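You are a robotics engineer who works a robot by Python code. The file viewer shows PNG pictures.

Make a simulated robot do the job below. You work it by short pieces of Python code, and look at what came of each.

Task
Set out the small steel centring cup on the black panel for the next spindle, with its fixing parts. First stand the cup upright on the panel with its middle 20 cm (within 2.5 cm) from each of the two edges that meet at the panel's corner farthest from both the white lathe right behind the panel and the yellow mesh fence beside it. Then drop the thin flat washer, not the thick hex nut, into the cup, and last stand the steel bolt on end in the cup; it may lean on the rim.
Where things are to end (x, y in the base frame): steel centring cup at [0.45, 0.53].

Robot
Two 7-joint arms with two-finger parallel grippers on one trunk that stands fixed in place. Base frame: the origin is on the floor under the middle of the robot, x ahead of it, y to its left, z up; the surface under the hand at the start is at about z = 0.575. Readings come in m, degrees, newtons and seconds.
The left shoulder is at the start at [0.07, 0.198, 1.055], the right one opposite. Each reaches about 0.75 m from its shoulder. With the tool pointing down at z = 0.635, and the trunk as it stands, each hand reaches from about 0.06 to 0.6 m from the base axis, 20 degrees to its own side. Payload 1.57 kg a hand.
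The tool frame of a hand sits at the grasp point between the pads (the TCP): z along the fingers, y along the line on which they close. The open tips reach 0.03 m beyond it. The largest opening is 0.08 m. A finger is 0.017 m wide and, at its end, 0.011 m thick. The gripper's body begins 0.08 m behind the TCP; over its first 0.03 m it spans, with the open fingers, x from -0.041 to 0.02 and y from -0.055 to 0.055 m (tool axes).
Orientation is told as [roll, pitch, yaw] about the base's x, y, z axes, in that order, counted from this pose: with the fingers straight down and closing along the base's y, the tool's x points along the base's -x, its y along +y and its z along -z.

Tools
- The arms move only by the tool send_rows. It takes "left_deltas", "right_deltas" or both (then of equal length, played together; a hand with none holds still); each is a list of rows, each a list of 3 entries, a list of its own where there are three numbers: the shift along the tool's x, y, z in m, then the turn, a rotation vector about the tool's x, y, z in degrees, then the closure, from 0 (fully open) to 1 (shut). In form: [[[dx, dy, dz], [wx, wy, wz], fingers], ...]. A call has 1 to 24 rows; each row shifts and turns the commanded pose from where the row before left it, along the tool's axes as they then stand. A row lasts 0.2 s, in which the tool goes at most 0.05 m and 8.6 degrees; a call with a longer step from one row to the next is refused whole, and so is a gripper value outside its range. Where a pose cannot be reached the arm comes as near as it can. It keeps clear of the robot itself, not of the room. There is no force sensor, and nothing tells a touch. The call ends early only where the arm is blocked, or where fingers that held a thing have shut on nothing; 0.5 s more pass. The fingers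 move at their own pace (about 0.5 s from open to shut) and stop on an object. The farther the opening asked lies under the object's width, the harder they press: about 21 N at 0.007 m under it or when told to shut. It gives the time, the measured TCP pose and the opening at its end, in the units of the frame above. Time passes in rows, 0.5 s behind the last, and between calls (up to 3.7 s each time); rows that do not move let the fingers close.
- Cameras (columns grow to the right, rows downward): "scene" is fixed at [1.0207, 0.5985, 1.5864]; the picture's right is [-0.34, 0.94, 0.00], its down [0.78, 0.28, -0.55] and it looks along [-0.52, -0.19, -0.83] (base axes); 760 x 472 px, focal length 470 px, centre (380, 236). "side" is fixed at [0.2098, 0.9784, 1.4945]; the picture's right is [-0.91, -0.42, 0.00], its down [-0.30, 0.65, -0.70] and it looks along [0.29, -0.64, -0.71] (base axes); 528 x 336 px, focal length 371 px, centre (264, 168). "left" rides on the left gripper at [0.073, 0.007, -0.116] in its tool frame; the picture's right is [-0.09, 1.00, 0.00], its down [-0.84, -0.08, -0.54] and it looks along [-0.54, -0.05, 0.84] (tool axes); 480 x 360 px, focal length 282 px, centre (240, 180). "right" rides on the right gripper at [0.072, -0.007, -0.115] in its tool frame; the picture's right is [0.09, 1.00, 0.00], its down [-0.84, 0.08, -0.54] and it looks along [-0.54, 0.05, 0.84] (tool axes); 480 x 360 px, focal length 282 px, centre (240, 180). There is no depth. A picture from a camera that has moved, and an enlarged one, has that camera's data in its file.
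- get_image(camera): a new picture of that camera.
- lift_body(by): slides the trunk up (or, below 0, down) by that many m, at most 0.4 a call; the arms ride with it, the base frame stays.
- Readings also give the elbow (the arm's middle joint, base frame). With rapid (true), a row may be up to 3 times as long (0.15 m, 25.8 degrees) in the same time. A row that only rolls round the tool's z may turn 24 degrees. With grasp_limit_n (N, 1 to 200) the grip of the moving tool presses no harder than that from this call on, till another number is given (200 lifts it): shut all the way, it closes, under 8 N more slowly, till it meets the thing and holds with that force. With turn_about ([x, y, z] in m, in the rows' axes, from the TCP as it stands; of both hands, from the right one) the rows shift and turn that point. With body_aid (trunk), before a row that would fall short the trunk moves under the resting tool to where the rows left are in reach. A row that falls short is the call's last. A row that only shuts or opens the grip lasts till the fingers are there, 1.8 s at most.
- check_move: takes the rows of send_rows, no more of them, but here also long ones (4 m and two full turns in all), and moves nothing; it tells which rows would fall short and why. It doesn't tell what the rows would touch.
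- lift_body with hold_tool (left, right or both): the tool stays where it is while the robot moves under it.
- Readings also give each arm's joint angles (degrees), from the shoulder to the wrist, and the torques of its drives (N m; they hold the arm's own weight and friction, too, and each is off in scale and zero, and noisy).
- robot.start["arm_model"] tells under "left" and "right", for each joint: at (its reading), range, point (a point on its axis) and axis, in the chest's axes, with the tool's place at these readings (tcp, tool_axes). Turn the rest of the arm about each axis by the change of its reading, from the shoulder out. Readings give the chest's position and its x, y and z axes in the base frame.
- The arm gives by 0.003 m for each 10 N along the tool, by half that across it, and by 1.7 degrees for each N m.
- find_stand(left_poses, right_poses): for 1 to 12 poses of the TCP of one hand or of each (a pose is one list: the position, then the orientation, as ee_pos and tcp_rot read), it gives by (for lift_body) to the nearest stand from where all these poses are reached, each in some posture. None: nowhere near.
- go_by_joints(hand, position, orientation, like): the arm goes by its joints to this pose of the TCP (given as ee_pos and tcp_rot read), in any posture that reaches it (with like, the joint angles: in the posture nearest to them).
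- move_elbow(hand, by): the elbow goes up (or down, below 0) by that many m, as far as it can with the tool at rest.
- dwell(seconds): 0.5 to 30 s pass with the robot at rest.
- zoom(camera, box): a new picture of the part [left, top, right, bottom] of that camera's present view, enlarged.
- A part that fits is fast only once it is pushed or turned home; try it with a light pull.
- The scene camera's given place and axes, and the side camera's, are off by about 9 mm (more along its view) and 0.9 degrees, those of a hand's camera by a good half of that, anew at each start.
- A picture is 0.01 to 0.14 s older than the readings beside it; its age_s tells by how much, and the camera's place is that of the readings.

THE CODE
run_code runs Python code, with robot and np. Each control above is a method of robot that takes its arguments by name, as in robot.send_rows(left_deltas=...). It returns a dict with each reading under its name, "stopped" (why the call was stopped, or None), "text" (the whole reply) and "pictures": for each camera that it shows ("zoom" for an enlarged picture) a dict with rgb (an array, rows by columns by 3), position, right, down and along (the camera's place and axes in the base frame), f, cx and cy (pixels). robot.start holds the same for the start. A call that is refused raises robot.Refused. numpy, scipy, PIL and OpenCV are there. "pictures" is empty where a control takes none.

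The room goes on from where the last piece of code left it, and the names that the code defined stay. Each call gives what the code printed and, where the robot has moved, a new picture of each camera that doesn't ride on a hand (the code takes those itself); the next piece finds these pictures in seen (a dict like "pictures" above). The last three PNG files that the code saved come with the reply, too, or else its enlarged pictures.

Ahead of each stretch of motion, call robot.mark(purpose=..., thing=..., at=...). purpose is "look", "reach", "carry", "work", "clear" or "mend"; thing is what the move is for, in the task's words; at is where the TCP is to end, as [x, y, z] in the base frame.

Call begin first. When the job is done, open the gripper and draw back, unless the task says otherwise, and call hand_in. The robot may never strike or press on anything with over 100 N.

Request:
begin()

```text
The code runs in /workdir/runs/start0.
time_s: 0.0
left_ee_pos: [0.3213, 0.4349, 0.9989]
left_tcp_rot: [0.0, 0.1, 0.0]
left_opening: 0.0799
left_joint angles: [36.8, 117.7, -19.3, 115.7, 118.8, -97.9, 14.3]
left_joint torques: [3.55, 6.86, 6.04, -2.06, -0.66, -0.03, -0.06]
left_elbow: [0.0273, 0.422, 1.1592]
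right_ee_pos: [0.4274, 0.0743, 1.0652]
right_tcp_rot: [-0.1, 0.1, 0.0]
right_opening: 0.08
right_joint angles: [109.6, -1.3, -68.3, 72.6, 103.9, -115.2, 80.8]
right_joint torques: [11.61, 1.72, 5.39, -1.11, -0.67, 0.05, -0.03]
right_elbow: [0.2998, -0.1676, 1.1508]
trunk travel left (down, up): [-0.629, 0.311]
chest position: [0.0017, 0.0013, 1.0554]
chest axes: [[1.0, 0.0004, -0.002], [-0.0004, 1.0, -0.0017], [0.002, 0.0017, 1.0]]
at 0 s; pictures: scene, side
```

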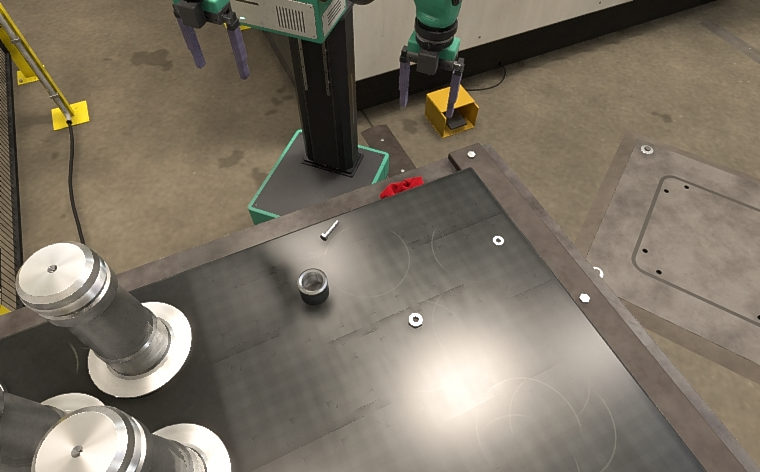

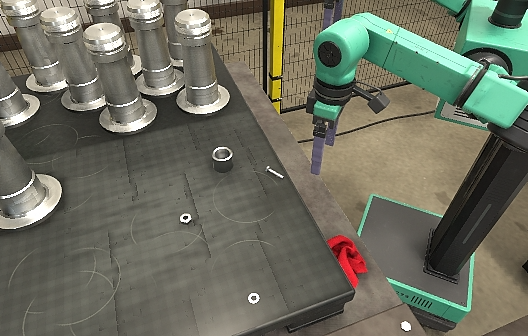

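```python
import numpy as np, json
from PIL import Image
print(robot.start.keys())
P=robot.start['pictures']
for k,p in P.items(): print(k,{a:b for a,b in p.items() if a!='rgb'})
def ray(p,u,v):
    d=np.array(p['along'])+np.array(p['right'])*(u-p['cx'])/p['f']+np.array(p['down'])*(v-p['cy'])/p['f']
    return np.array(p['position']),d/np.linalg.norm(d)
def onz(p,u,v,z):
    o,d=ray(p,u,v); return o+d*(z-o[2])/d[2]
def proj(p,X):
    d=np.array(X)-np.array(p['position'])
    w=d@np.array(p['along'])
    return np.array([p['cx']+p['f']*(d@np.array(p['right']))/w,p['cy']+p['f']*(d@np.array(p['down']))/w])
def tri(obs):
    A=np.zeros((3,3));b=np.zeros(3)
    for p,u,v in obs:
        o,d=ray(p,u,v);M=np.eye(3)-np.outer(d,d);A+=M;b+=M@o
    X=np.linalg.solve(A,b)
    return X,[np.round(proj(p,X)-[u,v],1) for p,u,v in obs]
sc,sd=P['scene'],P['side']
for n,a,b in [('cup',(313,279),(222,153)),('r1',(498,240),(254,298)),('r2',(415,319),(185,218)),('bolt',(330,229),(275,172)),('corner',(471,168),(355,291))]:
    print(n,tri([(sc,*a),(sd,*b)]),onz(sc,*a,.575),onz(sd,*b,.575))
z1=robot.zoom(camera='scene',box=[280,205,380,315])
z2=robot.zoom(camera='scene',box=[390,215,530,345])
z3=robot.zoom(camera='side',box=[165,135,300,235])
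print(z1['text'])
print(json.dumps(robot.start['arm_model']))
```

```text
dict_keys(['stopped', 'text', 'time_s', 'left_ee_pos', 'left_tcp_rot', 'left_opening', 'left_joint angles', 'left_joint torques', 'left_elbow', 'right_ee_pos', 'right_tcp_rot', 'right_opening', 'right_joint angles', 'right_joint torques', 'right_elbow', 'trunk travel left (down, up)', 'chest position', 'chest axes', 'pictures', 'arm_model'])
scene {'position': array([1.0207, 0.5985, 1.5864]), 'right': array([-0.3405,  0.9402,  0.    ]), 'down': array([ 0.7834,  0.2838, -0.5529]), 'along': array([-0.5199, -0.1883, -0.8332]), 'f': 470.5, 'cx': 380.0, 'cy': 236.0, 'age_s': 0.027}
right {'position': array([0.3548, 0.0669, 1.1791]), 'right': array([-0.0925,  0.9957, -0.0011]), 'down': array([0.8372, 0.0784, 0.5413]), 'along': array([ 0.5391,  0.0491, -0.8408]), 'f': 282.4, 'cx': 240.0, 'cy': 180.0, 'age_s': 0.026}
left {'position': array([0.2472, 0.4425, 1.1144]), 'right': array([9.160e-02, 9.958e-01, 2.000e-04]), 'down': array([ 0.8373, -0.0771,  0.5412]), 'along': array([ 0.5389, -0.0494, -0.8409]), 'f': 282.4, 'cx': 240.0, 'cy': 180.0, 'age_s': 0.043}
side {'position': array([0.2098, 0.9784, 1.4945]), 'right': array([-0.9087, -0.4174,  0.    ]), 'down': array([-0.297 ,  0.6465, -0.7028]), 'along': array([ 0.2933, -0.6386, -0.7114]), 'f': 370.7, 'cx': 264.0, 'cy': 168.0, 'age_s': 0.024}
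cup (array([0.64701922, 0.32051092, 0.76371769]), [array([-0.7, -1. ]), array([-0.6,  0.6])]) [0.5631245  0.25945302 0.575     ] [0.75947457 0.14707597 0.575     ]
r1 (array([0.38743947, 0.64921911, 0.7020673 ]), [array([-0.7, -0.8]), array([-0.8,  0.7])]) [0.29810744 0.65874714 0.575     ] [0.41490152 0.59382477 0.575     ]
r2 (array([0.64046027, 0.53396826, 0.71808466]), [array([-0.3, -0.4]), array([-0.3,  0.2])]) [0.57839252 0.5242862  0.575     ] [0.71950266 0.45095748 0.575     ]
bolt (array([0.49544235, 0.2864097 , 0.71652561]), [array([-1. , -1.5]), array([-0.9,  1. ])]) [0.41338688 0.23997832 0.575     ] [0.54631513 0.15478306 0.575     ]
corner (array([0.18821957, 0.5378767 , 0.69418824]), [array([-1.3, -1.8]), array([-1.7,  1.7])]) [0.08222143 0.53476275 0.575     ] [0.18223711 0.46583519 0.575     ]
4.29 times; it has an f, cx and cy of its own
{"left": {"at": [36.8, 117.67, -19.27, 115.66, 118.82, -97.88, 14.32], "range": [[-66.0, 170.0], [-23.0, 147.0], [-147.0, 147.0], [2.0, 144.0], [-164.0, 164.0], [-115.0, 115.0], [-172.0, 172.0]], "point": [[0.0679, 0.1318, 0.0007], [0.0679, 0.1966, 0.0008], [0.0469, 0.2629, 0.0287], [0.024, 0.422, 0.1032], [0.1158, 0.4236, 0.1292], [0.316, 0.4316, 0.1565], [0.3162, 0.4317, 0.1015]], "axis": [[0.0, -1.0, -0.0017], [0.7995, -0.001, 0.6007], [0.2789, -0.885, -0.3727], [0.2384, 0.4398, -0.8659], [-0.9593, 0.2456, -0.1394], [-0.2476, -0.9689, -0.0036], [-0.0031, -0.0029, 1.0]], "slides": [false, false, false, false, false, false, false], "tcp": [0.3166, 0.4322, -0.0535], "tool_axes": [[-1.0, 0.0003, -0.0031], [0.0003, 1.0, 0.0029], [0.0031, 0.0029, -1.0]]}, "right": {"at": [109.63, -1.31, -68.29, 72.57, 103.9, -115.19, 80.76], "range": [[-66.0, 170.0], [-23.0, 147.0], [-147.0, 147.0], [2.0, 144.0], [-164.0, 164.0], [-115.0,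 115.0], [-172.0, 172.0]], "point": [[0.0679, -0.1353, 0.0002], [0.0679, -0.2001, 0.0001], [0.1384, -0.1984, 0.0254], [0.2989, -0.1688, 0.094], [0.3382, -0.0945, 0.1392], [0.4227, 0.0694, 0.2224], [0.4228, 0.0695, 0.1674]], "axis": [[0.0, -1.0, -0.0017], [0.3379, 0.0016, -0.9412], [0.9409, 0.0223, 0.3378], [-0.306, -0.3714, 0.8766], [0.1435, 0.8923, 0.4281], [0.9871, -0.1601, 0.0027], [0.0031, 0.0022, -1.0]], "slides": [false, false, false, false, false, false, false], "tcp": [0.4233, 0.0698, 0.0124], "tool_axes": [[-1.0, -0.0004, -0.0031], [-0.0005, 1.0, 0.0022], [0.0031, 0.0022, -1.0]]}}
at 0 s; pictures: 002_zoom.png, 003_zoom.png, 004_zoom.png
```

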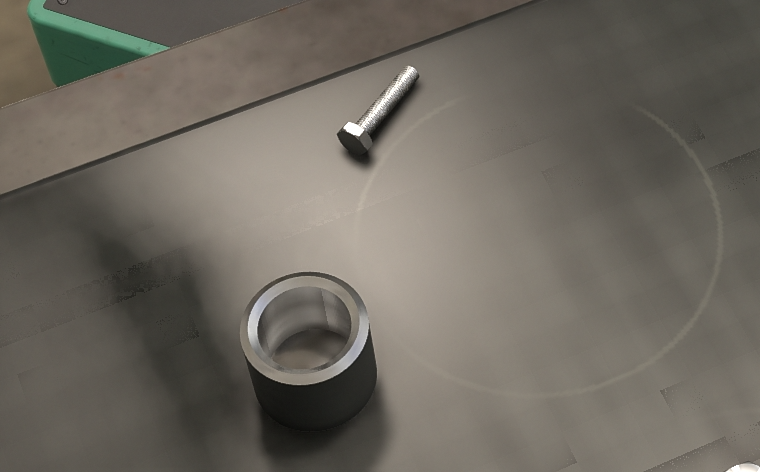

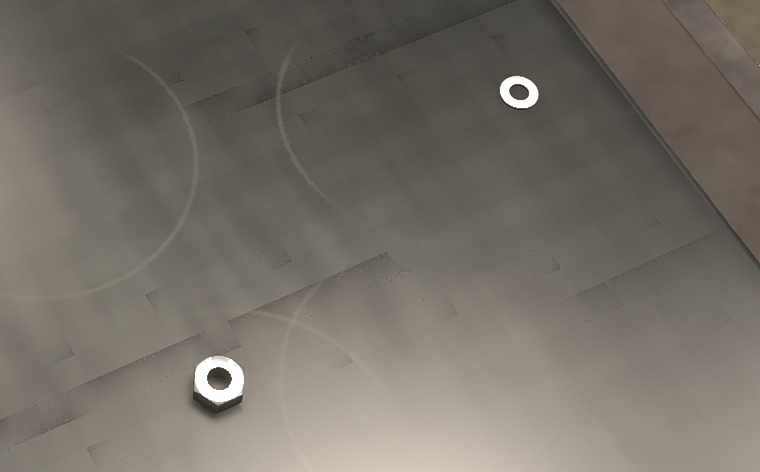

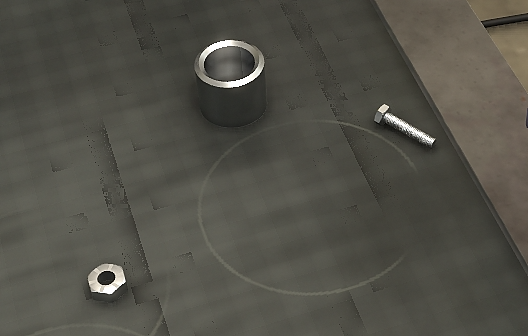

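```python
L=robot.get_image(camera='left')['pictures']['left']
Rr=robot.get_image(camera='right')['pictures']['right']
Image.fromarray(np.hstack([L['rgb'],Rr['rgb']])).resize((1920,720),Image.LANCZOS).save('hands.png')
z4=robot.zoom(camera='scene',box=[400,125,540,215])['pictures']['zoom']
z5=robot.zoom(camera='side',box=[230,225,400,335])['pictures']['zoom']
Image.fromarray(z4['rgb']).save('z4.png');Image.fromarray(z5['rgb']).save('z5.png')
for p in (z1['pictures']['zoom'],z2['pictures']['zoom'],z3['pictures']['zoom'],z4,z5): print(p['rgb'].shape,p['f'],p['cx'],p['cy'])
```

```text
(472, 760, 3) 2018.8 594.5 133.0
(472, 760, 3) 1708.2 89.5 76.2
(336, 528, 3) 1245.7 369.8 110.9
(472, 760, 3) 2467.4 -92.0 582.1
(336, 528, 3) 1132.5 108.2 -174.1
at 0 s; pictures: hands.png, z4.png, z5.png
```

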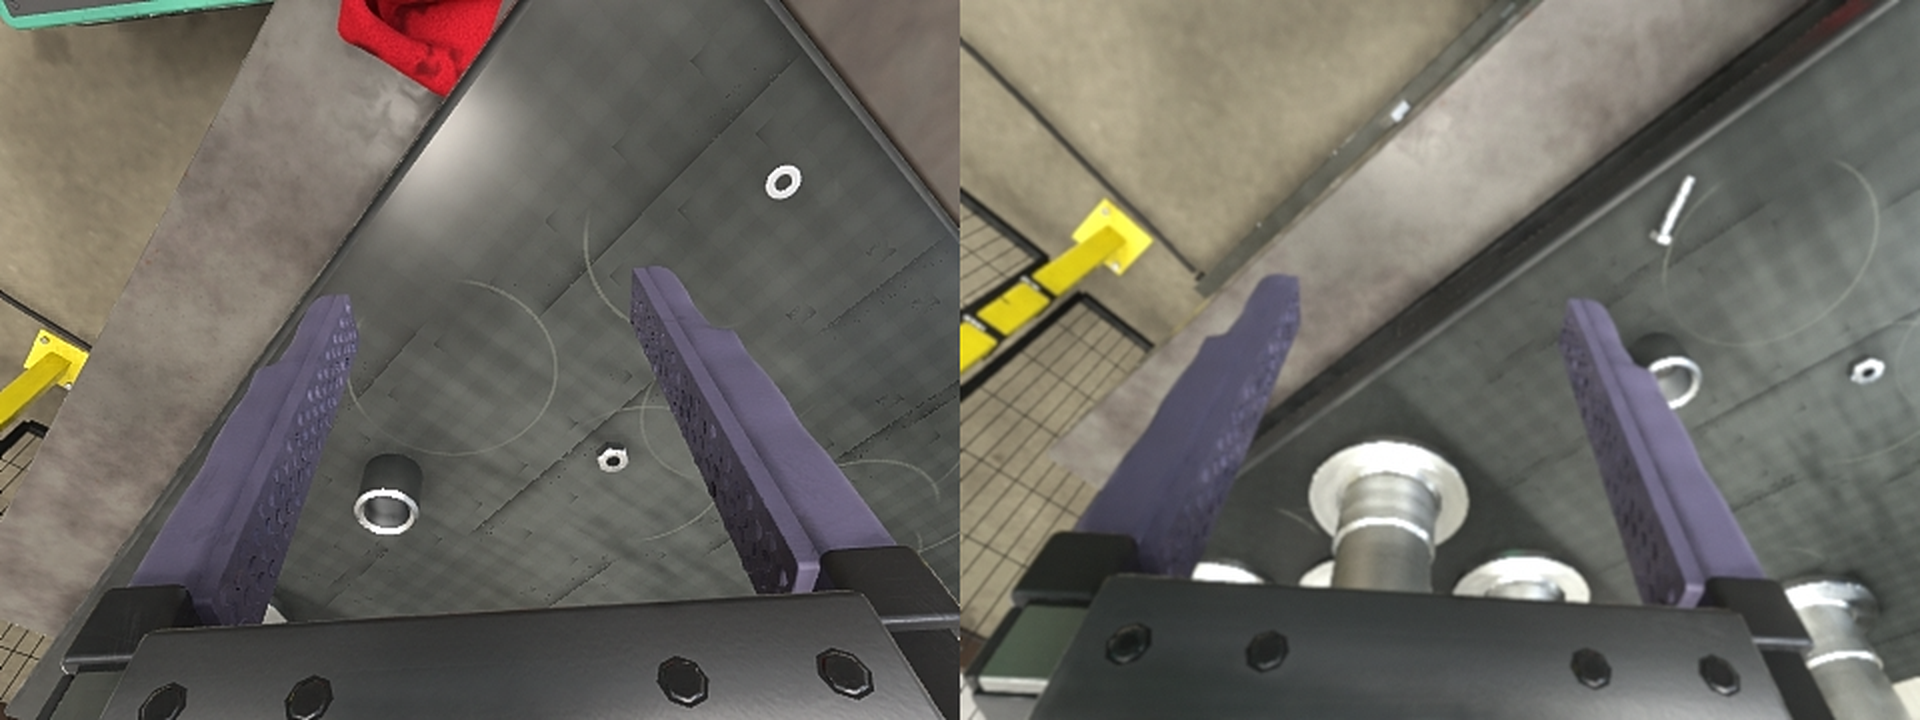

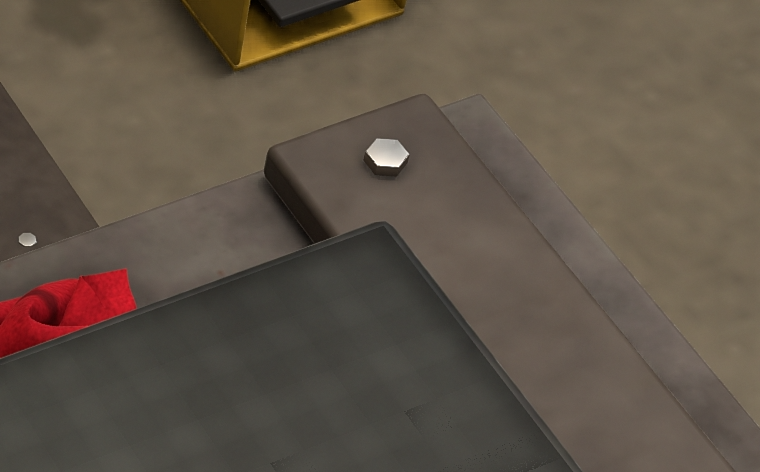

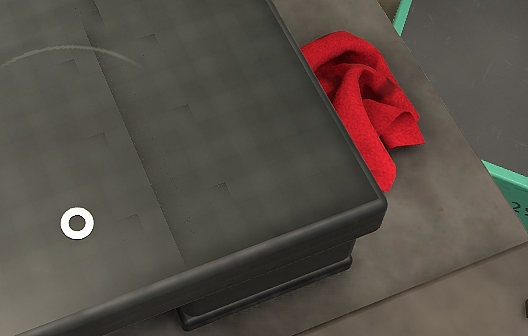

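```python
def zm(cam,c,w,h=None):
    h=h or w*0.75
    box=[int(c[0]-w/2),int(c[1]-h/2),int(c[0]+w/2),int(c[1]+h/2)]
    return robot.zoom(camera=cam,box=box)['pictures']['zoom']
Lc=zm('left',(194,248),80);Lw=zm('left',(392,91),80);Ln=zm('left',(306,229),80)
Rc=zm('right',(355,186),80);Rb=zm('right',(357,105),80);Rn=zm('right',(440,185),80)
Image.fromarray(np.vstack([np.hstack([p['rgb'] for p in (Lc,Lw,Ln)]),np.hstack([p['rgb'] for p in (Rc,Rb,Rn)])])).save('m.png')
```

```text
at 0 s; pictures: m.png
```

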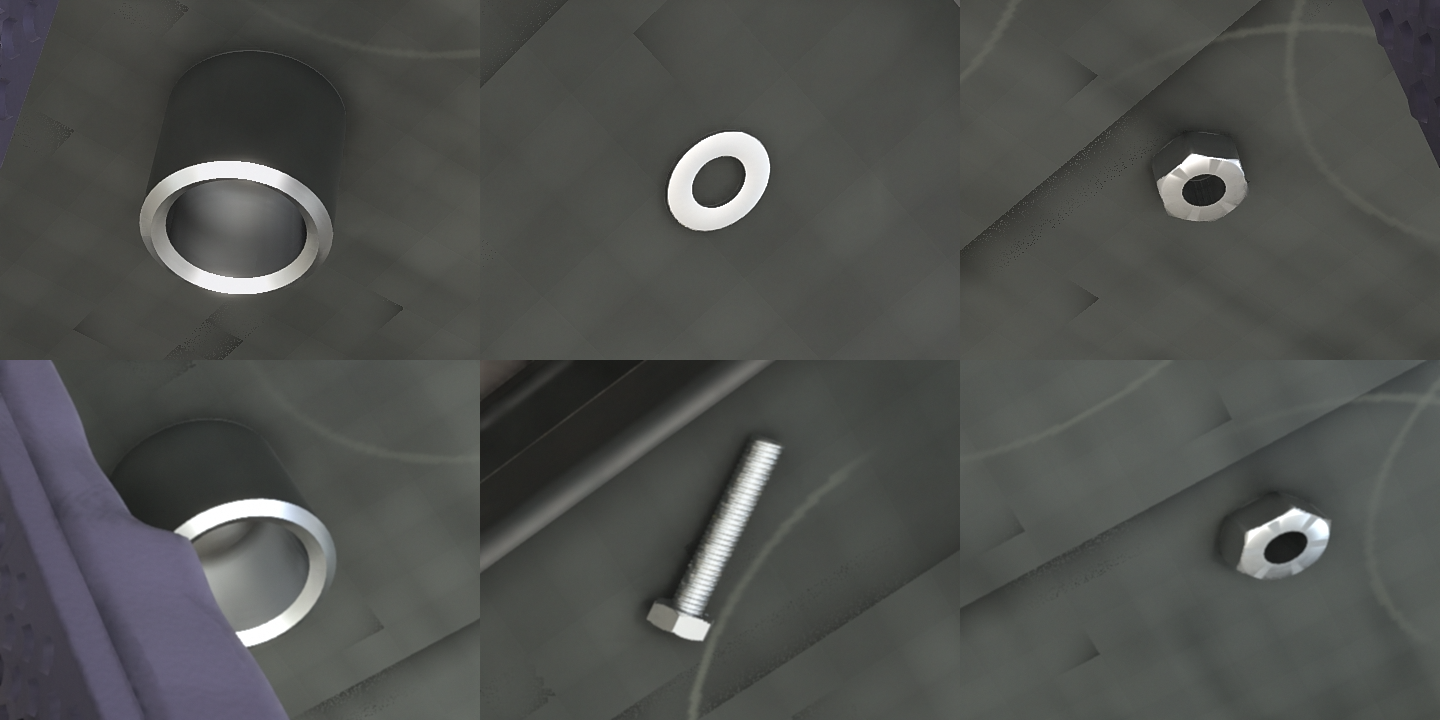

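```python
from scipy.optimize import least_squares
from scipy.spatial.transform import Rotation as Rot
Z1,Z2,Z3=[z['pictures']['zoom'] for z in (z1,z2,z3)]
OBS=[ # cam, pic, name, u, v
('scene',Z1,'cup',305,328),('side',Z3,'cup',229.5,63.5),('left',Lc,'cup',236,227.5),('right',Rc,'cup',245,572-360),
('scene',Z2,'washer',519,92.3),('side',z5,'washer',77,223),('left',Lw,'washer',719-480,181),
('scene',Z2,'nut',219,378),('side',Z3,'nut',106,278),('left',Ln,'nut',1204-960,190),('right',Rn,'nut',1286-960,547-360),
('scene',Z1,'btip',412,72),('side',Z3,'btip',433,142),('right',Rb,'btip',768-480,445-360),
('scene',Z1,'bhead',351.5,141),('side',Z3,'bhead',379,112.5),('right',Rb,'bhead',676-480,628-360),
('scene',z4,'corner',384,224),('side',z5,'corner',382,200),
]
CAMS=['scene','side','left','right']
def corr(p,e):
    M=np.array([p['right'],p['down'],p['along']]).T
    M2=M@Rot.from_rotvec(e[3:]).as_matrix()
    q=dict(p);q['position']=np.array(p['position'])+M@e[:3];q['right'],q['down'],q['along']=M2.T
    return q
SIG={'scene':[.005,.005,.008]+[np.radians(.55)]*3,'side':[.005,.005,.008]+[np.radians(.55)]*3,'left':[.003,.003,.004]+[np.radians(.3)]*3,'right':[.003,.003,.004]+[np.radians(.3)]*3}
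def BA(OBS,extra=None,verbose=True):
    names=sorted({o[2] for o in OBS})
    x0=np.concatenate([np.zeros(24)]+[tri([(o[1],o[3],o[4]) for o in OBS if o[2]==n])[0] for n in names])
    def un(x): return {c:x[6*i:6*i+6] for i,c in enumerate(CAMS)},{n:x[24+3*i:27+3*i] for i,n in enumerate(names)}
    def res(x):
        E,X=un(x);r=[]
        for c,p,n,u,v in OBS:
            dist=np.linalg.norm(X[n]-p['position'])
            s=(0.0015 if n=='corner' else 0.0005)*p['f']/dist
            r+=list((proj(corr(p,E[c]),X[n])-[u,v])/s)
        for c in CAMS: r+=list(E[c]/SIG[c])
        if extra: r+=list(extra(E,X))
        return np.array(r)
    s=least_squares(res,x0,x_scale=0.001)
    E,X=un(s.x);C=np.sqrt(np.diag(np.linalg.inv(s.jac.T@s.jac)));_,SX=un(C)
    if verbose:
        for n in names: print(n,X[n].round(4),SX[n].round(4))
        for c in CAMS: print(c,(E[c][:3]*1000).round(1),np.degrees(E[c][3:]).round(2))
        print(s.fun.round(1))
    return E,X
E,X=BA(OBS)
# sizes
def size(p,Xp,px): return px*((Xp-p['position'])@p['along'])/p['f']
print('cup',size(Lc,X['cup'],193),size(Lc,X['cup'],141),size(Z1,X['cup'],130),'washer',size(z5,X['washer'],32),size(Z2,X['washer'],38),'bolt',np.linalg.norm(X['btip']-X['bhead']),size(Rb,X['btip'],30))
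zp=X['washer'][2]
s_=corr(sc,E['scene']);d_=corr(sd,E['side'])
for uv in [(471,168),(300,229),(130,290),(600,332),(712,472)]: print(uv,onz(s_,*uv,zp))
for uv in [(355,291),(215,48),(290,180),(240,333)]: print(uv,onz(d_,*uv,zp))
print('spindle',tri([(s_,52,268),(d_,192,17)]))
```

```text
bhead [0.5179 0.2812 0.6999] [0.0029 0.0026 0.0044]
btip [0.4631 0.2919 0.6965] [0.0028 0.0026 0.0044]
corner [0.1849 0.5404 0.6869] [0.0032 0.0034 0.0053]
cup [0.6443 0.3182 0.7409] [0.0032 0.0026 0.004 ]
nut [0.6354 0.5363 0.7051] [0.0033 0.003  0.0041]
washer [0.3827 0.6532 0.6931] [0.0029 0.0034 0.0044]
scene [ 0.1 -0.1 -0.1] [-0.05  0.02 -0.27]
side [-0.2  3.5  5.7] [-0.6   0.13  0.07]
left [-0.3 -1.4  4.9] [0.05 0.08 0.14]
right [-0.   2.3 -7. ] [-0.03  0.11  0.  ]
[ 0.9 -0.7 -0.3  0.3 -0.2 -0.5 -0.8  1.   0.4 -0.1  0.   0.  -0.3  0.1
 -0.6  0.3  0.1 -0.1  0.5  0.3  0.1 -0.5 -0.5 -0.5 -1.   0.2  0.1 -0.5
 -0.2  1.1  1.2 -0.4  0.6  0.2 -0.2 -0.2 -0.2  0.2  0.  -0.  -0.  -0.1
  0.  -0.5 -0.   0.7  0.7 -1.1  0.2  0.1 -0.1 -0.5  1.2  0.2  0.3  0.5
 -0.   0.8 -1.8 -0.1  0.4  0. ]
cup 0.06084771836821997 0.044453514455538946 0.06136225691367823 washer 0.023408611071171363 0.02370686287545994 bolt 0.05594792858761996 0.008412866804846797
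(471, 168) [0.19175849 0.54186778 0.69313262]
(300, 229) [0.50961035 0.21822432 0.69313262]
(130, 290) [ 0.77534017 -0.05110997  0.69313262]
(600, 332) [0.5284544  0.89179377 0.69313262]
(712, 472) [0.72265416 1.09780323 0.69313262]
(355, 291) [0.18175286 0.54349314 0.69313262]
(215, 48) [ 1.02370988 -0.29378147  0.69313262]
(290, 180) [0.44073492 0.28995972 0.69313262]
(240, 333) [0.37594452 0.73363313 0.69313262]
spindle (array([0.87085213, 0.05099014, 0.99936983]), [array([2. , 2.5]), array([ 0.8, -1.2])])
at 0 s; pictures: none, as the robot has not moved
```

```python
l_=corr(L,E['left']);r_=corr(Rr,E['right'])
for uv in [(776/2,0),(958/2,222/2),(516/2,0),(330/2,262/2),(170/2,510/2)]: print('L',uv,onz(l_,*uv,zp-0.003).round(4))
Z1c=corr(Z1,E['scene'])
import cv2
def circ(c,r,n=90): 
    t=np.linspace(0,2*np.pi,n);return np.array(c)+np.c_[r*np.cos(t),r*np.sin(t),0*t]
def draw(p,curves,s=1):
    im=cv2.resize(p['rgb'].copy(),None,fx=s,fy=s,interpolation=cv2.INTER_CUBIC)
    for pts,col in curves:
        for q in pts:
            u=proj(p,q)*s;cv2.circle(im,(int(round(u[0])),int(round(u[1]))),1,col,-1)
    return im
c=X['cup']
cv=[(circ(c,.03),(255,0,0)),(circ(c-[0,0,.048],.03),(0,255,0)),(circ(c-[0,0,.04],.022),(0,128,255)),(circ(c-[0,0,.002],.022),(255,255,0))]
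Zs=zm('scene',(313,286),126,78)
a=draw(corr(Zs,E['scene']),cv,2)[112:832,400:1120];b=draw(corr(Lc,E['left']),cv,2)
Image.fromarray(np.hstack([a,b])).save('m.png')
R0=np.diag([-1.,1,-1])
def RM(rpy): return Rot.from_euler('xyz',rpy,degrees=True).as_matrix()@R0
def RPY(R): return Rot.from_matrix(R@R0.T).as_euler('xyz',degrees=True)
def rows_from(p,R,poses):
    rows=[]
    for p2,R2,g in poses:
        rows.append([[float(v) for v in R.T@(np.array(p2)-p)],[float(v) for v in Rot.from_matrix(R.T@R2).as_rotvec(degrees=True)],float(g)]);p,R=np.array(p2),R2
    return rows
p0=np.array(robot.start['left_ee_pos']);Rc0=RM(robot.start['left_tcp_rot'])
for pit in (-20,-25,-30,-35):
    Rg=RM([0,pit,12]);pg=np.array([c[0],c[1],.725])-.01*Rg[:,2]
    Rp=RM([0,pit,30]);pp=np.array([.46,.538,.725])-.01*Rp[:,2]
    r=robot.check_move(left_deltas=rows_from(p0,Rc0,[(pg-.09*Rg[:,2],Rg,0),(pg,Rg,0),(pg+[0,0,.04],Rg,0),(pp+[0,0,.04],Rp,0),(pp,Rp,0)]))
    print(pit,r['text'])
```

```text
L (388.0, 0) [0.2675 0.6278 0.6901]
L (479.0, 111.0) [0.4268 0.7937 0.6901]
L (258.0, 0) [0.2523 0.4655 0.6901]
L (165.0, 131.0) [0.4137 0.3082 0.6901]
L (85.0, 255.0) [0.6744 0.0728 0.6901]
-20 every row is in reach
-25 every row is in reach
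-30 every row is in reach
-35 every row is in reach
at 0 s; pictures: scene, side, m.png
```

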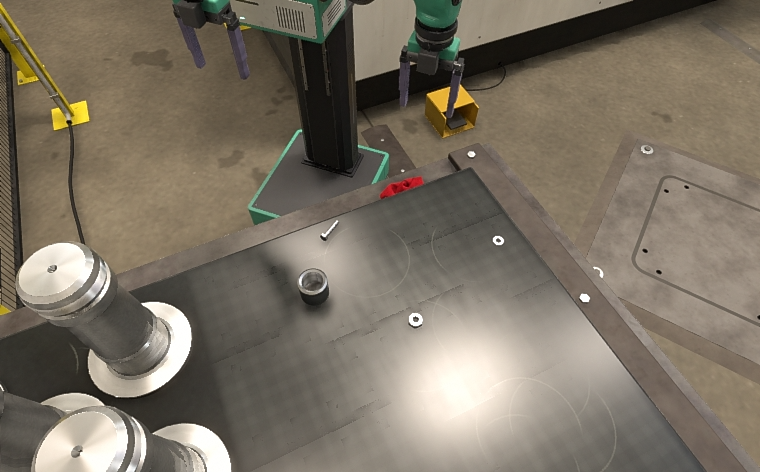

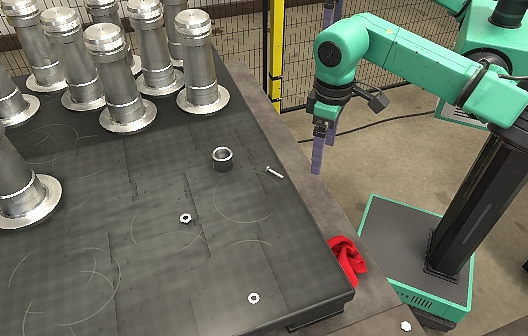

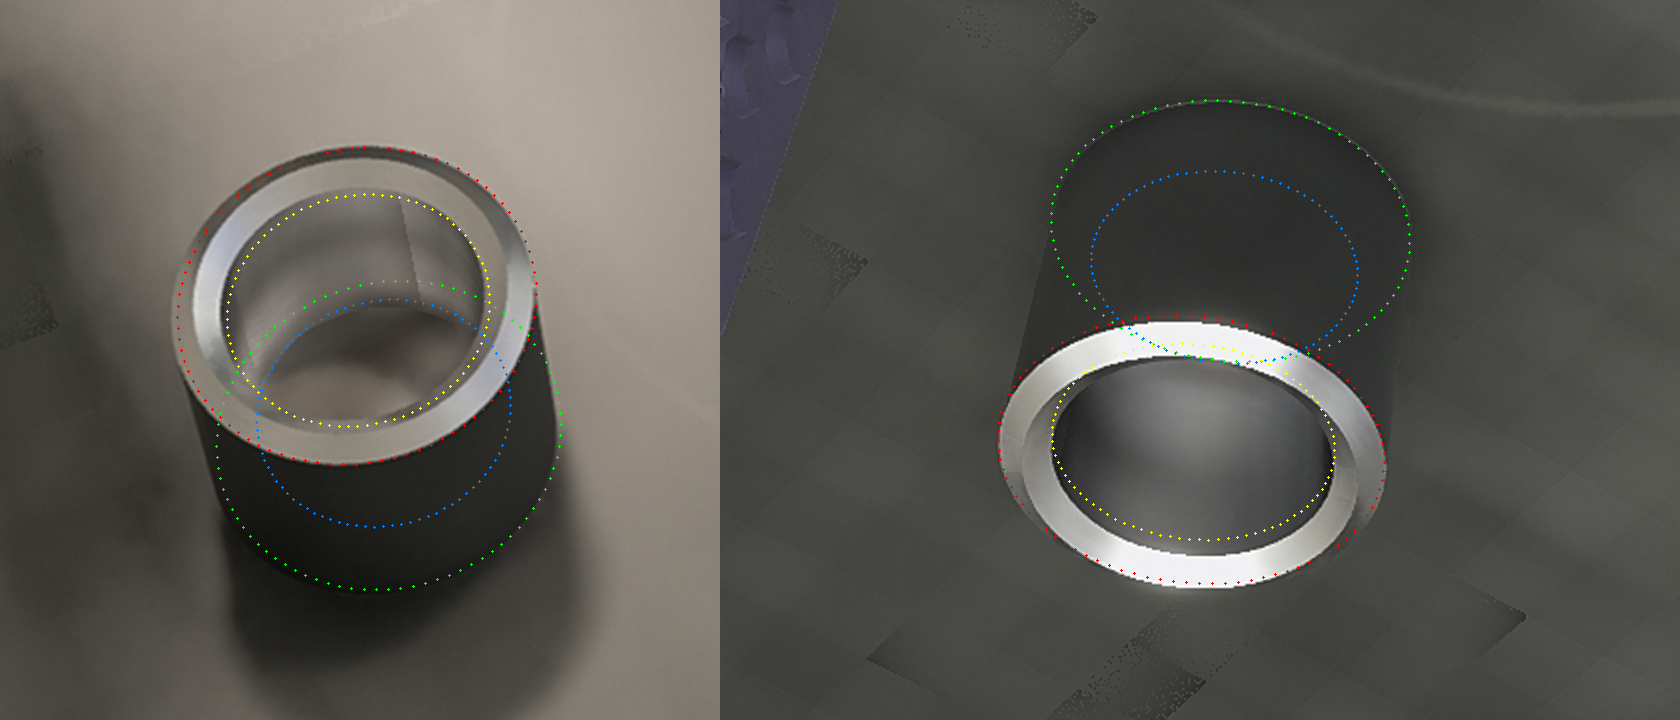

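```python
Ft1=zm('left',(165,165),80);Ft2=zm('left',(328,150),80)
Image.fromarray(np.hstack([Ft1['rgb'],Ft2['rgb']])).resize((1920,720),Image.LANCZOS).save('m.png')
S1=zm('side',(322,150),90,58);S2=zm('scene',(432,82),126,78)
Image.fromarray(S1['rgb']).resize((1056,672),Image.LANCZOS).save('s1.png');Image.fromarray(S2['rgb']).resize((1520,944),Image.LANCZOS).save('s2.png')
AM=robot.start['arm_model']['left']
CP=np.array(robot.start['chest position']);CA=np.array(robot.start['chest axes']).T
def fk(q):
    R=np.eye(3);t=np.zeros(3);pts=[]
    for i in range(7):
        pt=np.array(AM['point'][i]);ax=np.array(AM['axis'][i]);pts.append(CP+CA@(R@pt+t))
        Ri=Rot.from_rotvec(ax/np.linalg.norm(ax)*np.radians(q[i]-AM['at'][i])).as_matrix()
        t=t+R@(pt-Ri@pt);R=R@Ri
    return CP+CA@(R@np.array(AM['tcp'])+t),CA@R@np.array(AM['tool_axes']).T,pts
lo,hi=np.array(AM['range']).T
def ik(p,R,q0,w=1e-4):
    def f(q):
        a,b,_=fk(q);return np.r_[(a-p)*10,Rot.from_matrix(R.T@b).as_rotvec()*2,(q-q0)*w]
    s=least_squares(f,np.clip(q0,lo+.1,hi-.1),bounds=(lo,hi));return s.x,np.linalg.norm(s.fun[:6])
q=np.array(AM['at'])
for pit in (-20,-25,-30):
    Rg=RM([0,pit,12]);pg=np.array([c[0],c[1],.725])-.01*Rg[:,2]
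    q1,e=ik(pg,Rg,q);print(pit,q1.round(0),e,fk(q1)[2][3].round(3),fk(q1)[2][5].round(3))
```

```text
-20 [ 63.  32. -66.  53.  56. -66.  32.] 0.00010174672640793495 [0.276 0.309 0.965] [0.571 0.303 0.932]
-25 [ 58.  36. -63.  62.  49. -63.  37.] 7.115153707365325e-05 [0.26  0.325 0.951] [0.553 0.299 0.924]
-30 [ 53.  39. -59.  68.  42. -60.  41.] 6.350694400169143e-05 [0.245 0.336 0.939] [0.537 0.295 0.916]
at 0 s; pictures: m.png, s1.png, s2.png
```

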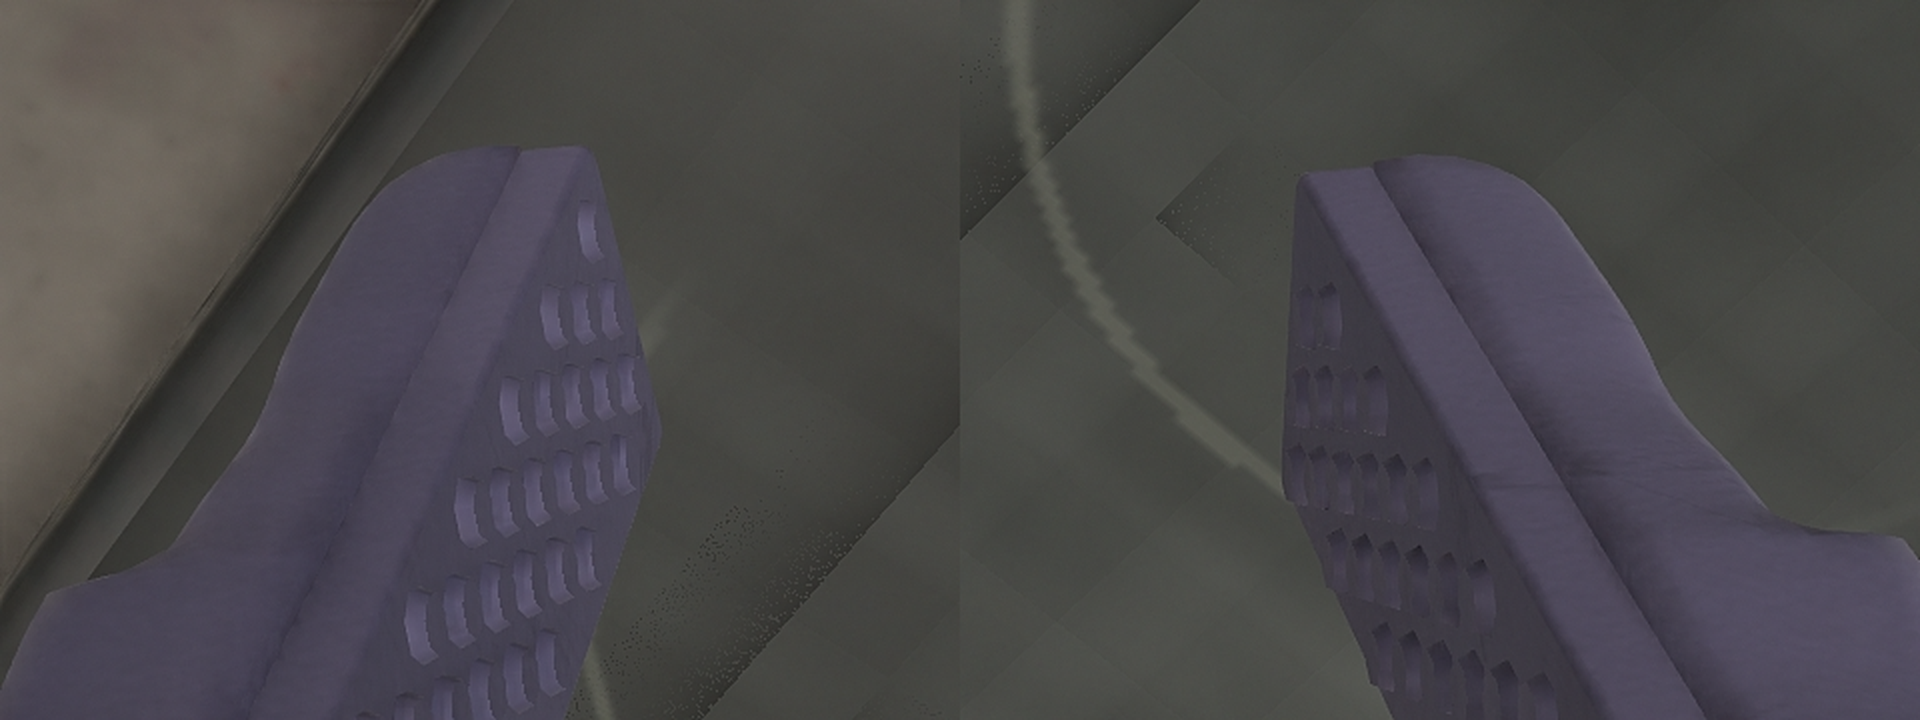

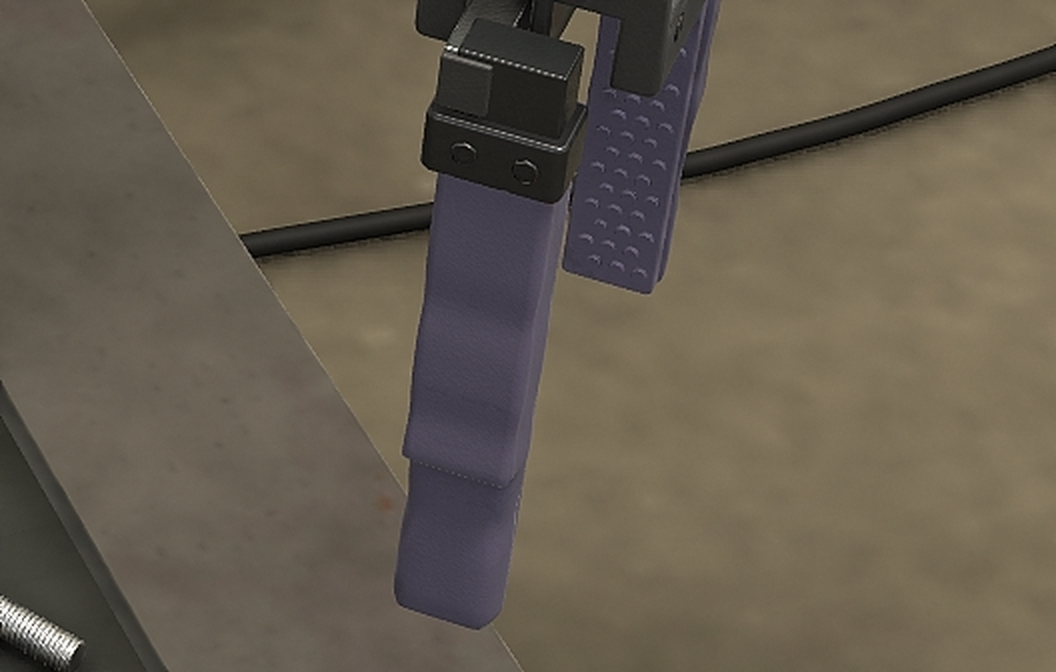

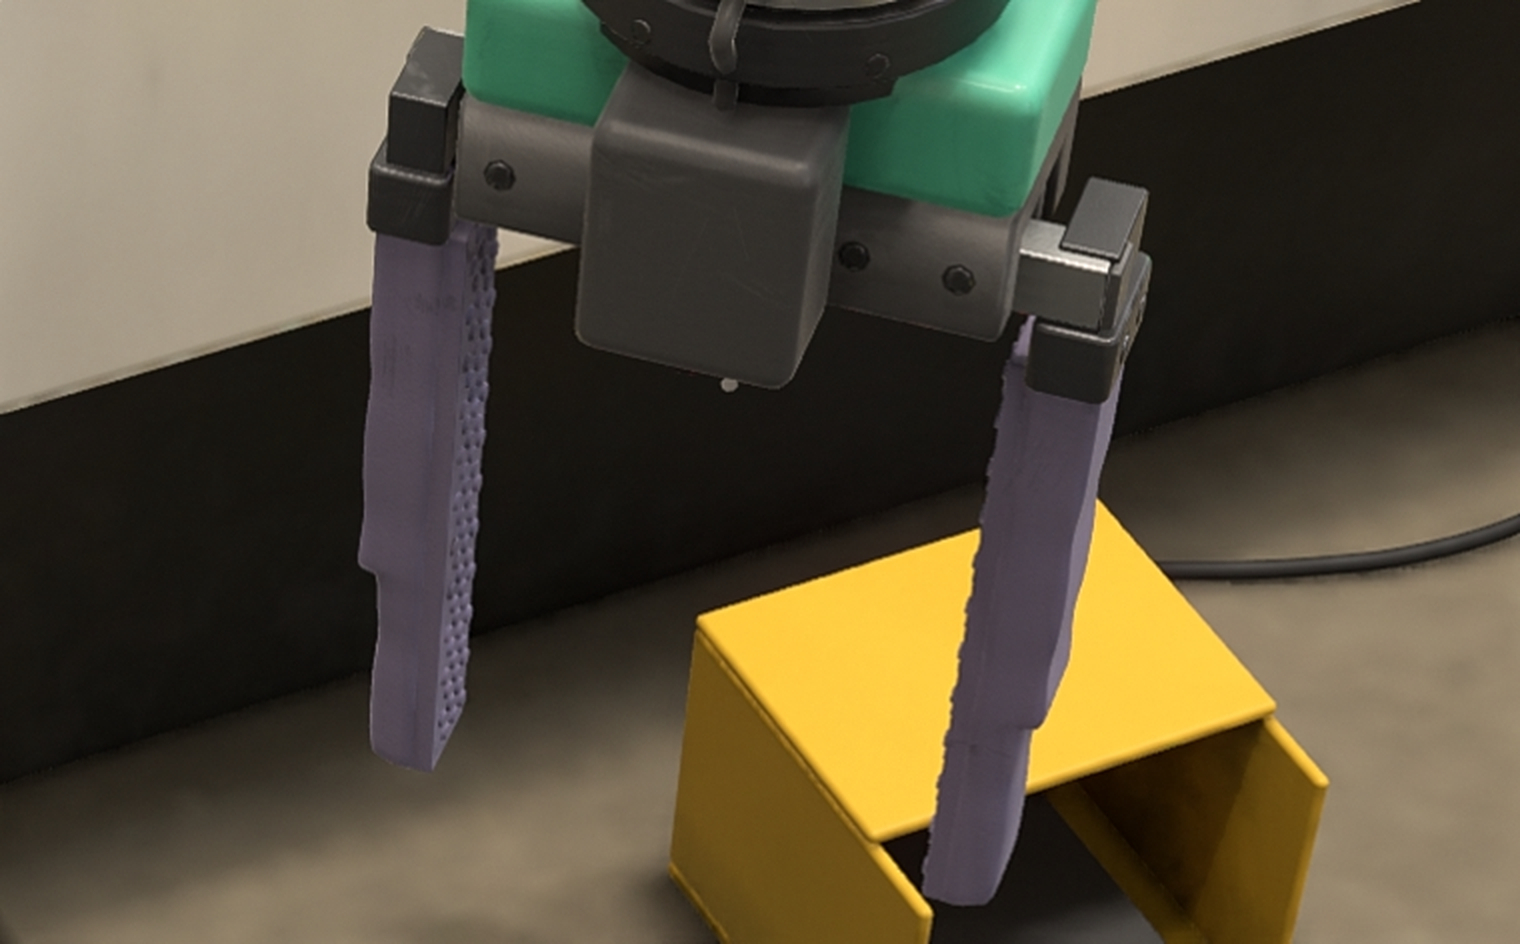

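```python
FO=[('left',Ft1,(.0085,-.04,.03),592/2,146/2),('left',Ft1,(-.0085,-.04,.03),662/2,432/2),('left',Ft2,(.0085,.04,.03),338/2,172/2),('left',Ft2,(-.0085,.04,.03),321/2,485/2),
('scene',S2,(-.0085,-.04,.03),216,385.5),('scene',S2,(-.0085,.04,.03),461.5,447.5),('side',S1,(-.0085,-.04,.03),281,135),('side',S1,(.0085,-.04,.03),325.5,147)]
def extra(E,X):
    r=[]
    for cam,p,t,u,v in FO:
        W=p0+Rc0@np.array(t);s=(.0004 if cam=='left' else .001)*p['f']/np.linalg.norm(W-p['position'])
        r+=list((proj(corr(p,E[cam]),W)-[u,v])/s)
    return r
E,X=BA(OBS,extra)
from scipy.interpolate import CubicSpline
from scipy.spatial.transform import Slerp
def ease(t): return t*t*(3-2*t)
def bez(pts,s):
    pts=[np.array(p,float) for p in pts]
    while len(pts)>1: pts=[a+(b-a)*s for a,b in zip(pts[:-1],pts[1:])]
    return pts[0]
def path(pts,Ra,Rb_,ga,gb,n,rs=(0,1),gs=(0,1)):
    sl=Slerp([0,1],Rot.from_matrix([Ra,Rb_]));out=[]
    for i in range(1,n+1):
        s=ease(i/n);a=np.clip((s-rs[0])/(rs[1]-rs[0]),0,1);b=np.clip((s-gs[0])/(gs[1]-gs[0]),0,1)
        out.append((bez(pts,s),sl(a).as_matrix(),ga+(gb-ga)*b))
    return out
cmd={'p':p0.copy(),'R':Rc0.copy()}
def chk(poses):
    rows=rows_from(cmd['p'],cmd['R'],poses)
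    print('max step',max(np.linalg.norm(r[0]) for r in rows),max(np.linalg.norm(r[1]) for r in rows),robot.check_move(left_deltas=rows)['text'])
def go(poses,**kw):
    global last
    rows=rows_from(cmd['p'],cmd['R'],poses)
    last=robot.send_rows(left_deltas=rows,**kw)
    cmd['p'],cmd['R']=np.array(poses[-1][0]),poses[-1][1]
    print('cmd',cmd['p'].round(4),RPY(cmd['R']).round(1),'stopped',last['stopped'])
    for k in last:
        if k.startswith('left') or k in('time_s','chest position'): print(k,last[k])
    return last
c=X['cup'];zp=X['washer'][2]-.002
Rg=RM([0,-25,12]);pg=np.array([c[0],c[1],zp+.032])-.01*Rg[:,2];pre=pg-.075*Rg[:,2]
PA=path([p0,pre-.12*Rg[:,2],pre],Rc0,Rg,0,0,15);chk(PA);print(pg,pre)
```

```text
bhead [0.5131 0.2768 0.7076] [0.0014 0.0014 0.002 ]
btip [0.4587 0.2874 0.7043] [0.0012 0.0013 0.002 ]
corner [0.1823 0.5343 0.6954] [0.0018 0.0017 0.0031]
cup [0.6386 0.3137 0.7476] [0.0017 0.0014 0.0019]
nut [0.6294 0.5301 0.7115] [0.0017 0.0013 0.002 ]
washer [0.3783 0.6462 0.7006] [0.0012 0.0013 0.0019]
scene [-3.5 -4.9  4.4] [ 0.19  0.03 -0.33]
side [ 5.   1.1 10.1] [-0.38  0.2  -0.06]
left [-3.4 -0.5 -0.5] [ 0.15 -0.21  0.07]
right [ -1.7   1.8 -10.7] [ 0.05  0.12 -0.06]
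[ 1.  -1.  -0.3  0.6 -0.2 -0.5 -1.1  1.4  0.6  0.1  0.  -0.3 -0.3 -0.1
 -0.6  0.3 -0.1 -0.1  0.3  0.3  0.2 -0.6 -0.6 -0.3 -1.1  0.1  0.2 -0.8
 -0.1  1.   1.1 -0.4  0.5  0.2  0.   0.   0.  -0.  -0.7 -1.   0.5  0.4
  0.1 -0.6  1.   0.2  1.3 -0.7  0.4 -0.1 -1.1 -0.2 -0.1  0.5 -0.7  0.2
 -0.6  0.6 -2.7  0.2  0.4 -0.2 -0.2 -1.3  0.3  1.2 -0.  -0.4 -0.1  0.7
  0.4  0.1 -1.1 -0.5  0.2 -0.1  0.6  0.4]
max step 0.04069338408131475 2.7738297843920345 every row is in reach
[0.63446091 0.31279631 0.73964632] [0.60345718 0.30620626 0.8076194 ]
at 0 s; pictures: scene, side
```

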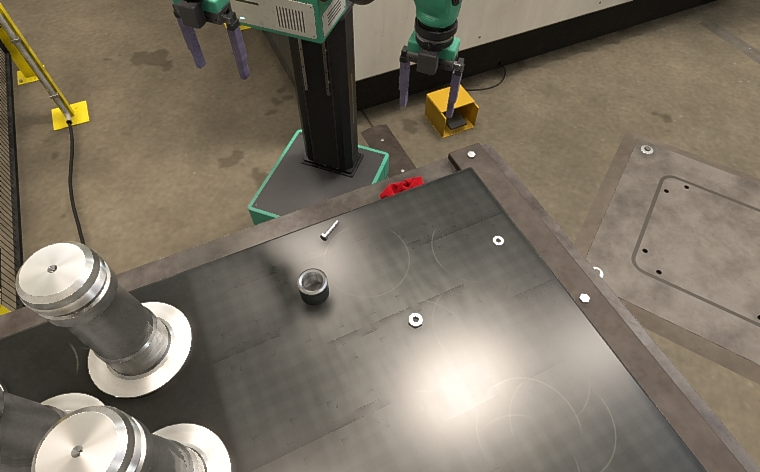

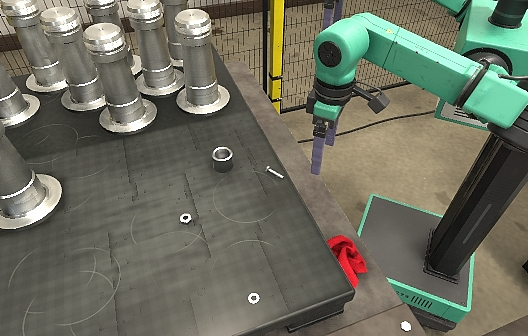

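```python
robot.mark(purpose='reach',thing='steel centring cup',at=[float(v) for v in pg])
go(PA)
L2=robot.get_image(camera='left')['pictures']['left']
l2=corr(L2,E['left'])
uc=proj(l2,X['cup']);ub=proj(l2,(X['btip']+X['bhead'])/2);print(uc,ub)
L2c=zm('left',uc,160)
c=X['cup'];cv=[(circ(c,.03),(255,0,0)),(circ(c-[0,0,.048],.03),(0,255,0))]
Image.fromarray(np.hstack([draw(l2,cv,2),draw(corr(L2c,E['left']),cv,2)])).save('m.png')
```

```text
cmd [0.6035 0.3062 0.8076] [  0. -25.  12.] stopped None
time_s 3.6
left_ee_pos [0.6041, 0.3055, 0.8067]
left_tcp_rot [-0.1, -24.9, 12.2]
left_opening 0.0799
left_joint angles [-59.7, 140.7, 30.1, 90.9, 90.7, -37.7, 61.3]
left_joint torques [12.86, 2.63, 4.69, -2.48, -0.72, 0.24, -0.03]
left_elbow [0.2575, 0.3462, 1.1361]
left joints allow a turn about the tool's z of [230.0, -110.0]
chest position [0.0036, 0.0012, 1.0557]
[245.97385061 134.24769207] [ 208.64798931 -287.16384445]
at 4 s; pictures: scene, side, m.png
```

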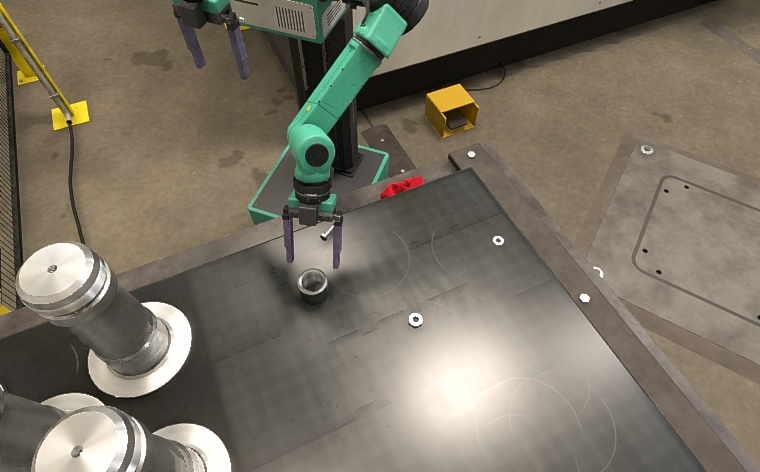

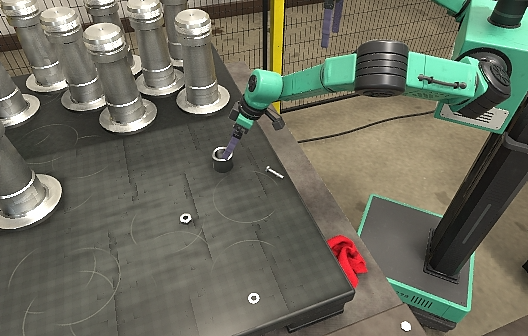

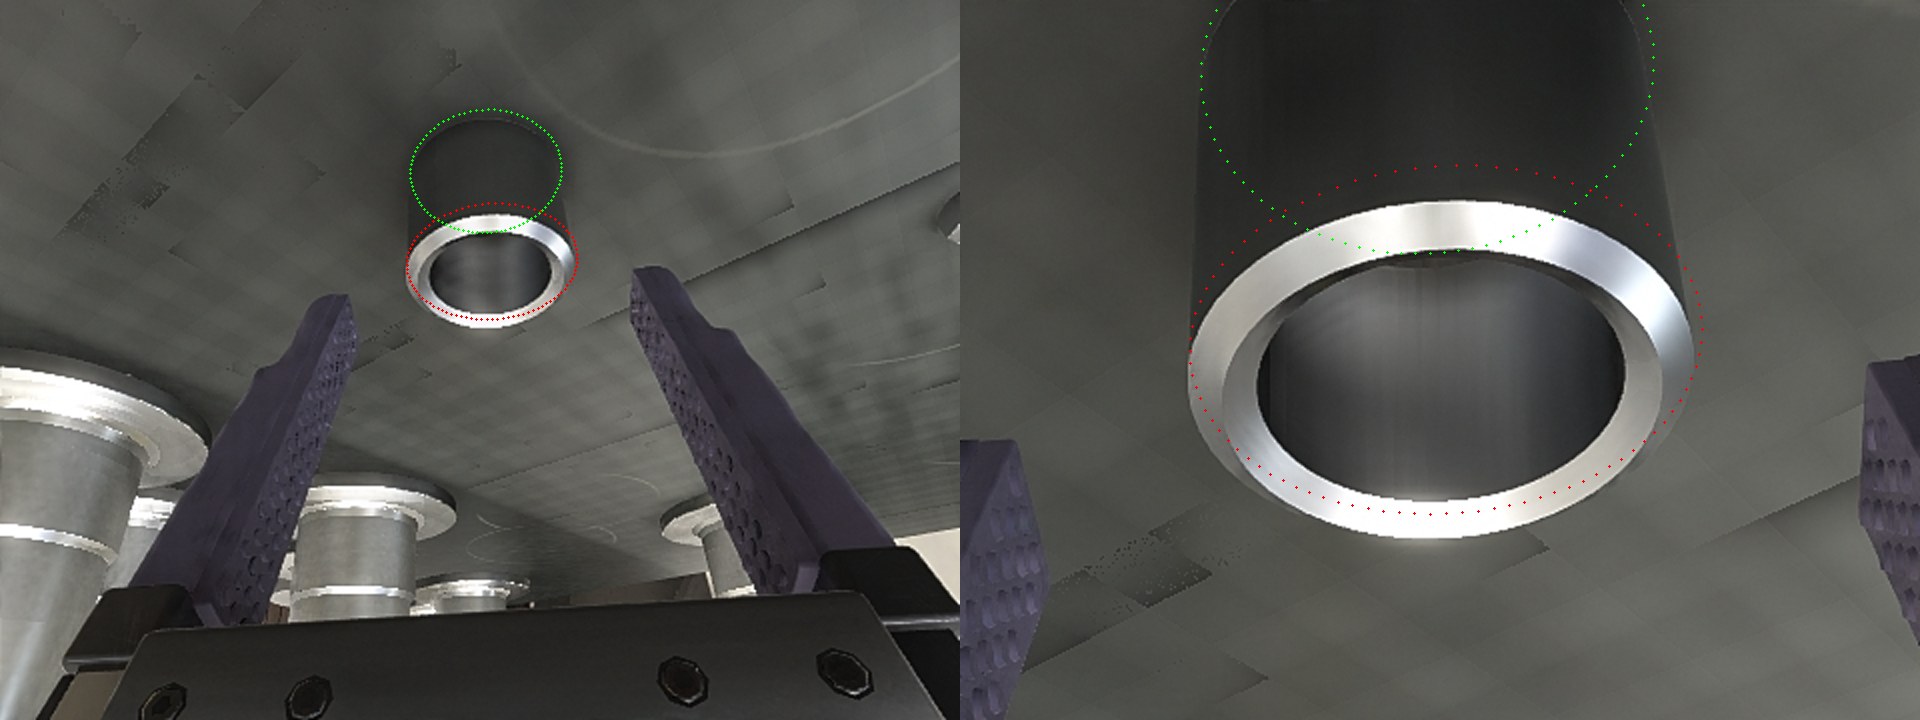

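```python
S3=zm('scene',(313,262),126,78);S4=zm('side',(228,150),90,58)
st2=last
OBS.append(('left',L2c,'cup',(1441-960)/2,380/2))
E2,X2=BA(OBS,extra,verbose=False);print(X2['cup'],X2['washer'])
c=np.array([.642,.314,.749])
pg=np.array([c[0],c[1],.731])-.01*Rg[:,2]
PB=path([cmd['p'],pg],Rg,Rg,0,0,6)+[(pg,Rg,1)]
Rp=RM([0,-25,35]);pp=np.array([.456,.534,.731])-.01*Rp[:,2]
PC=path([pg,pg+[0,0,.07],pp+[0,0,.07],pp+[0,0,.012]],Rg,Rp,1,1,14,rs=(.1,.9))
rows=rows_from(cmd['p'],cmd['R'],PB+PC);t=robot.check_move(left_deltas=rows)['text'];print(t)
if 'every row' in t:
    robot.mark(purpose='reach',thing='steel centring cup',at=[float(v) for v in pg])
    go(PB)
    L3=robot.get_image(camera='left')['pictures']['left']
    S5=zm('side',(228,150),90,58)
    Image.fromarray(L3['rgb']).resize((960,720),Image.LANCZOS).save('m.png');Image.fromarray(S5['rgb']).save('s1.png')
```

```text
[0.63987958 0.31327824 0.74926515] [0.37965359 0.6461115  0.70077248]
left hand would fall short: row 4, 5, 6 (row 4: joint 1, 2 at its end (1 is at the shoulder); short by 0.02 m and 0.0 degrees; another posture of the arm reaches the last pose; with body_aid the robot looks for a place from which the rows are in reach)
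at 4 s; pictures: scene, side, 031_zoom.png, 032_zoom.png
```

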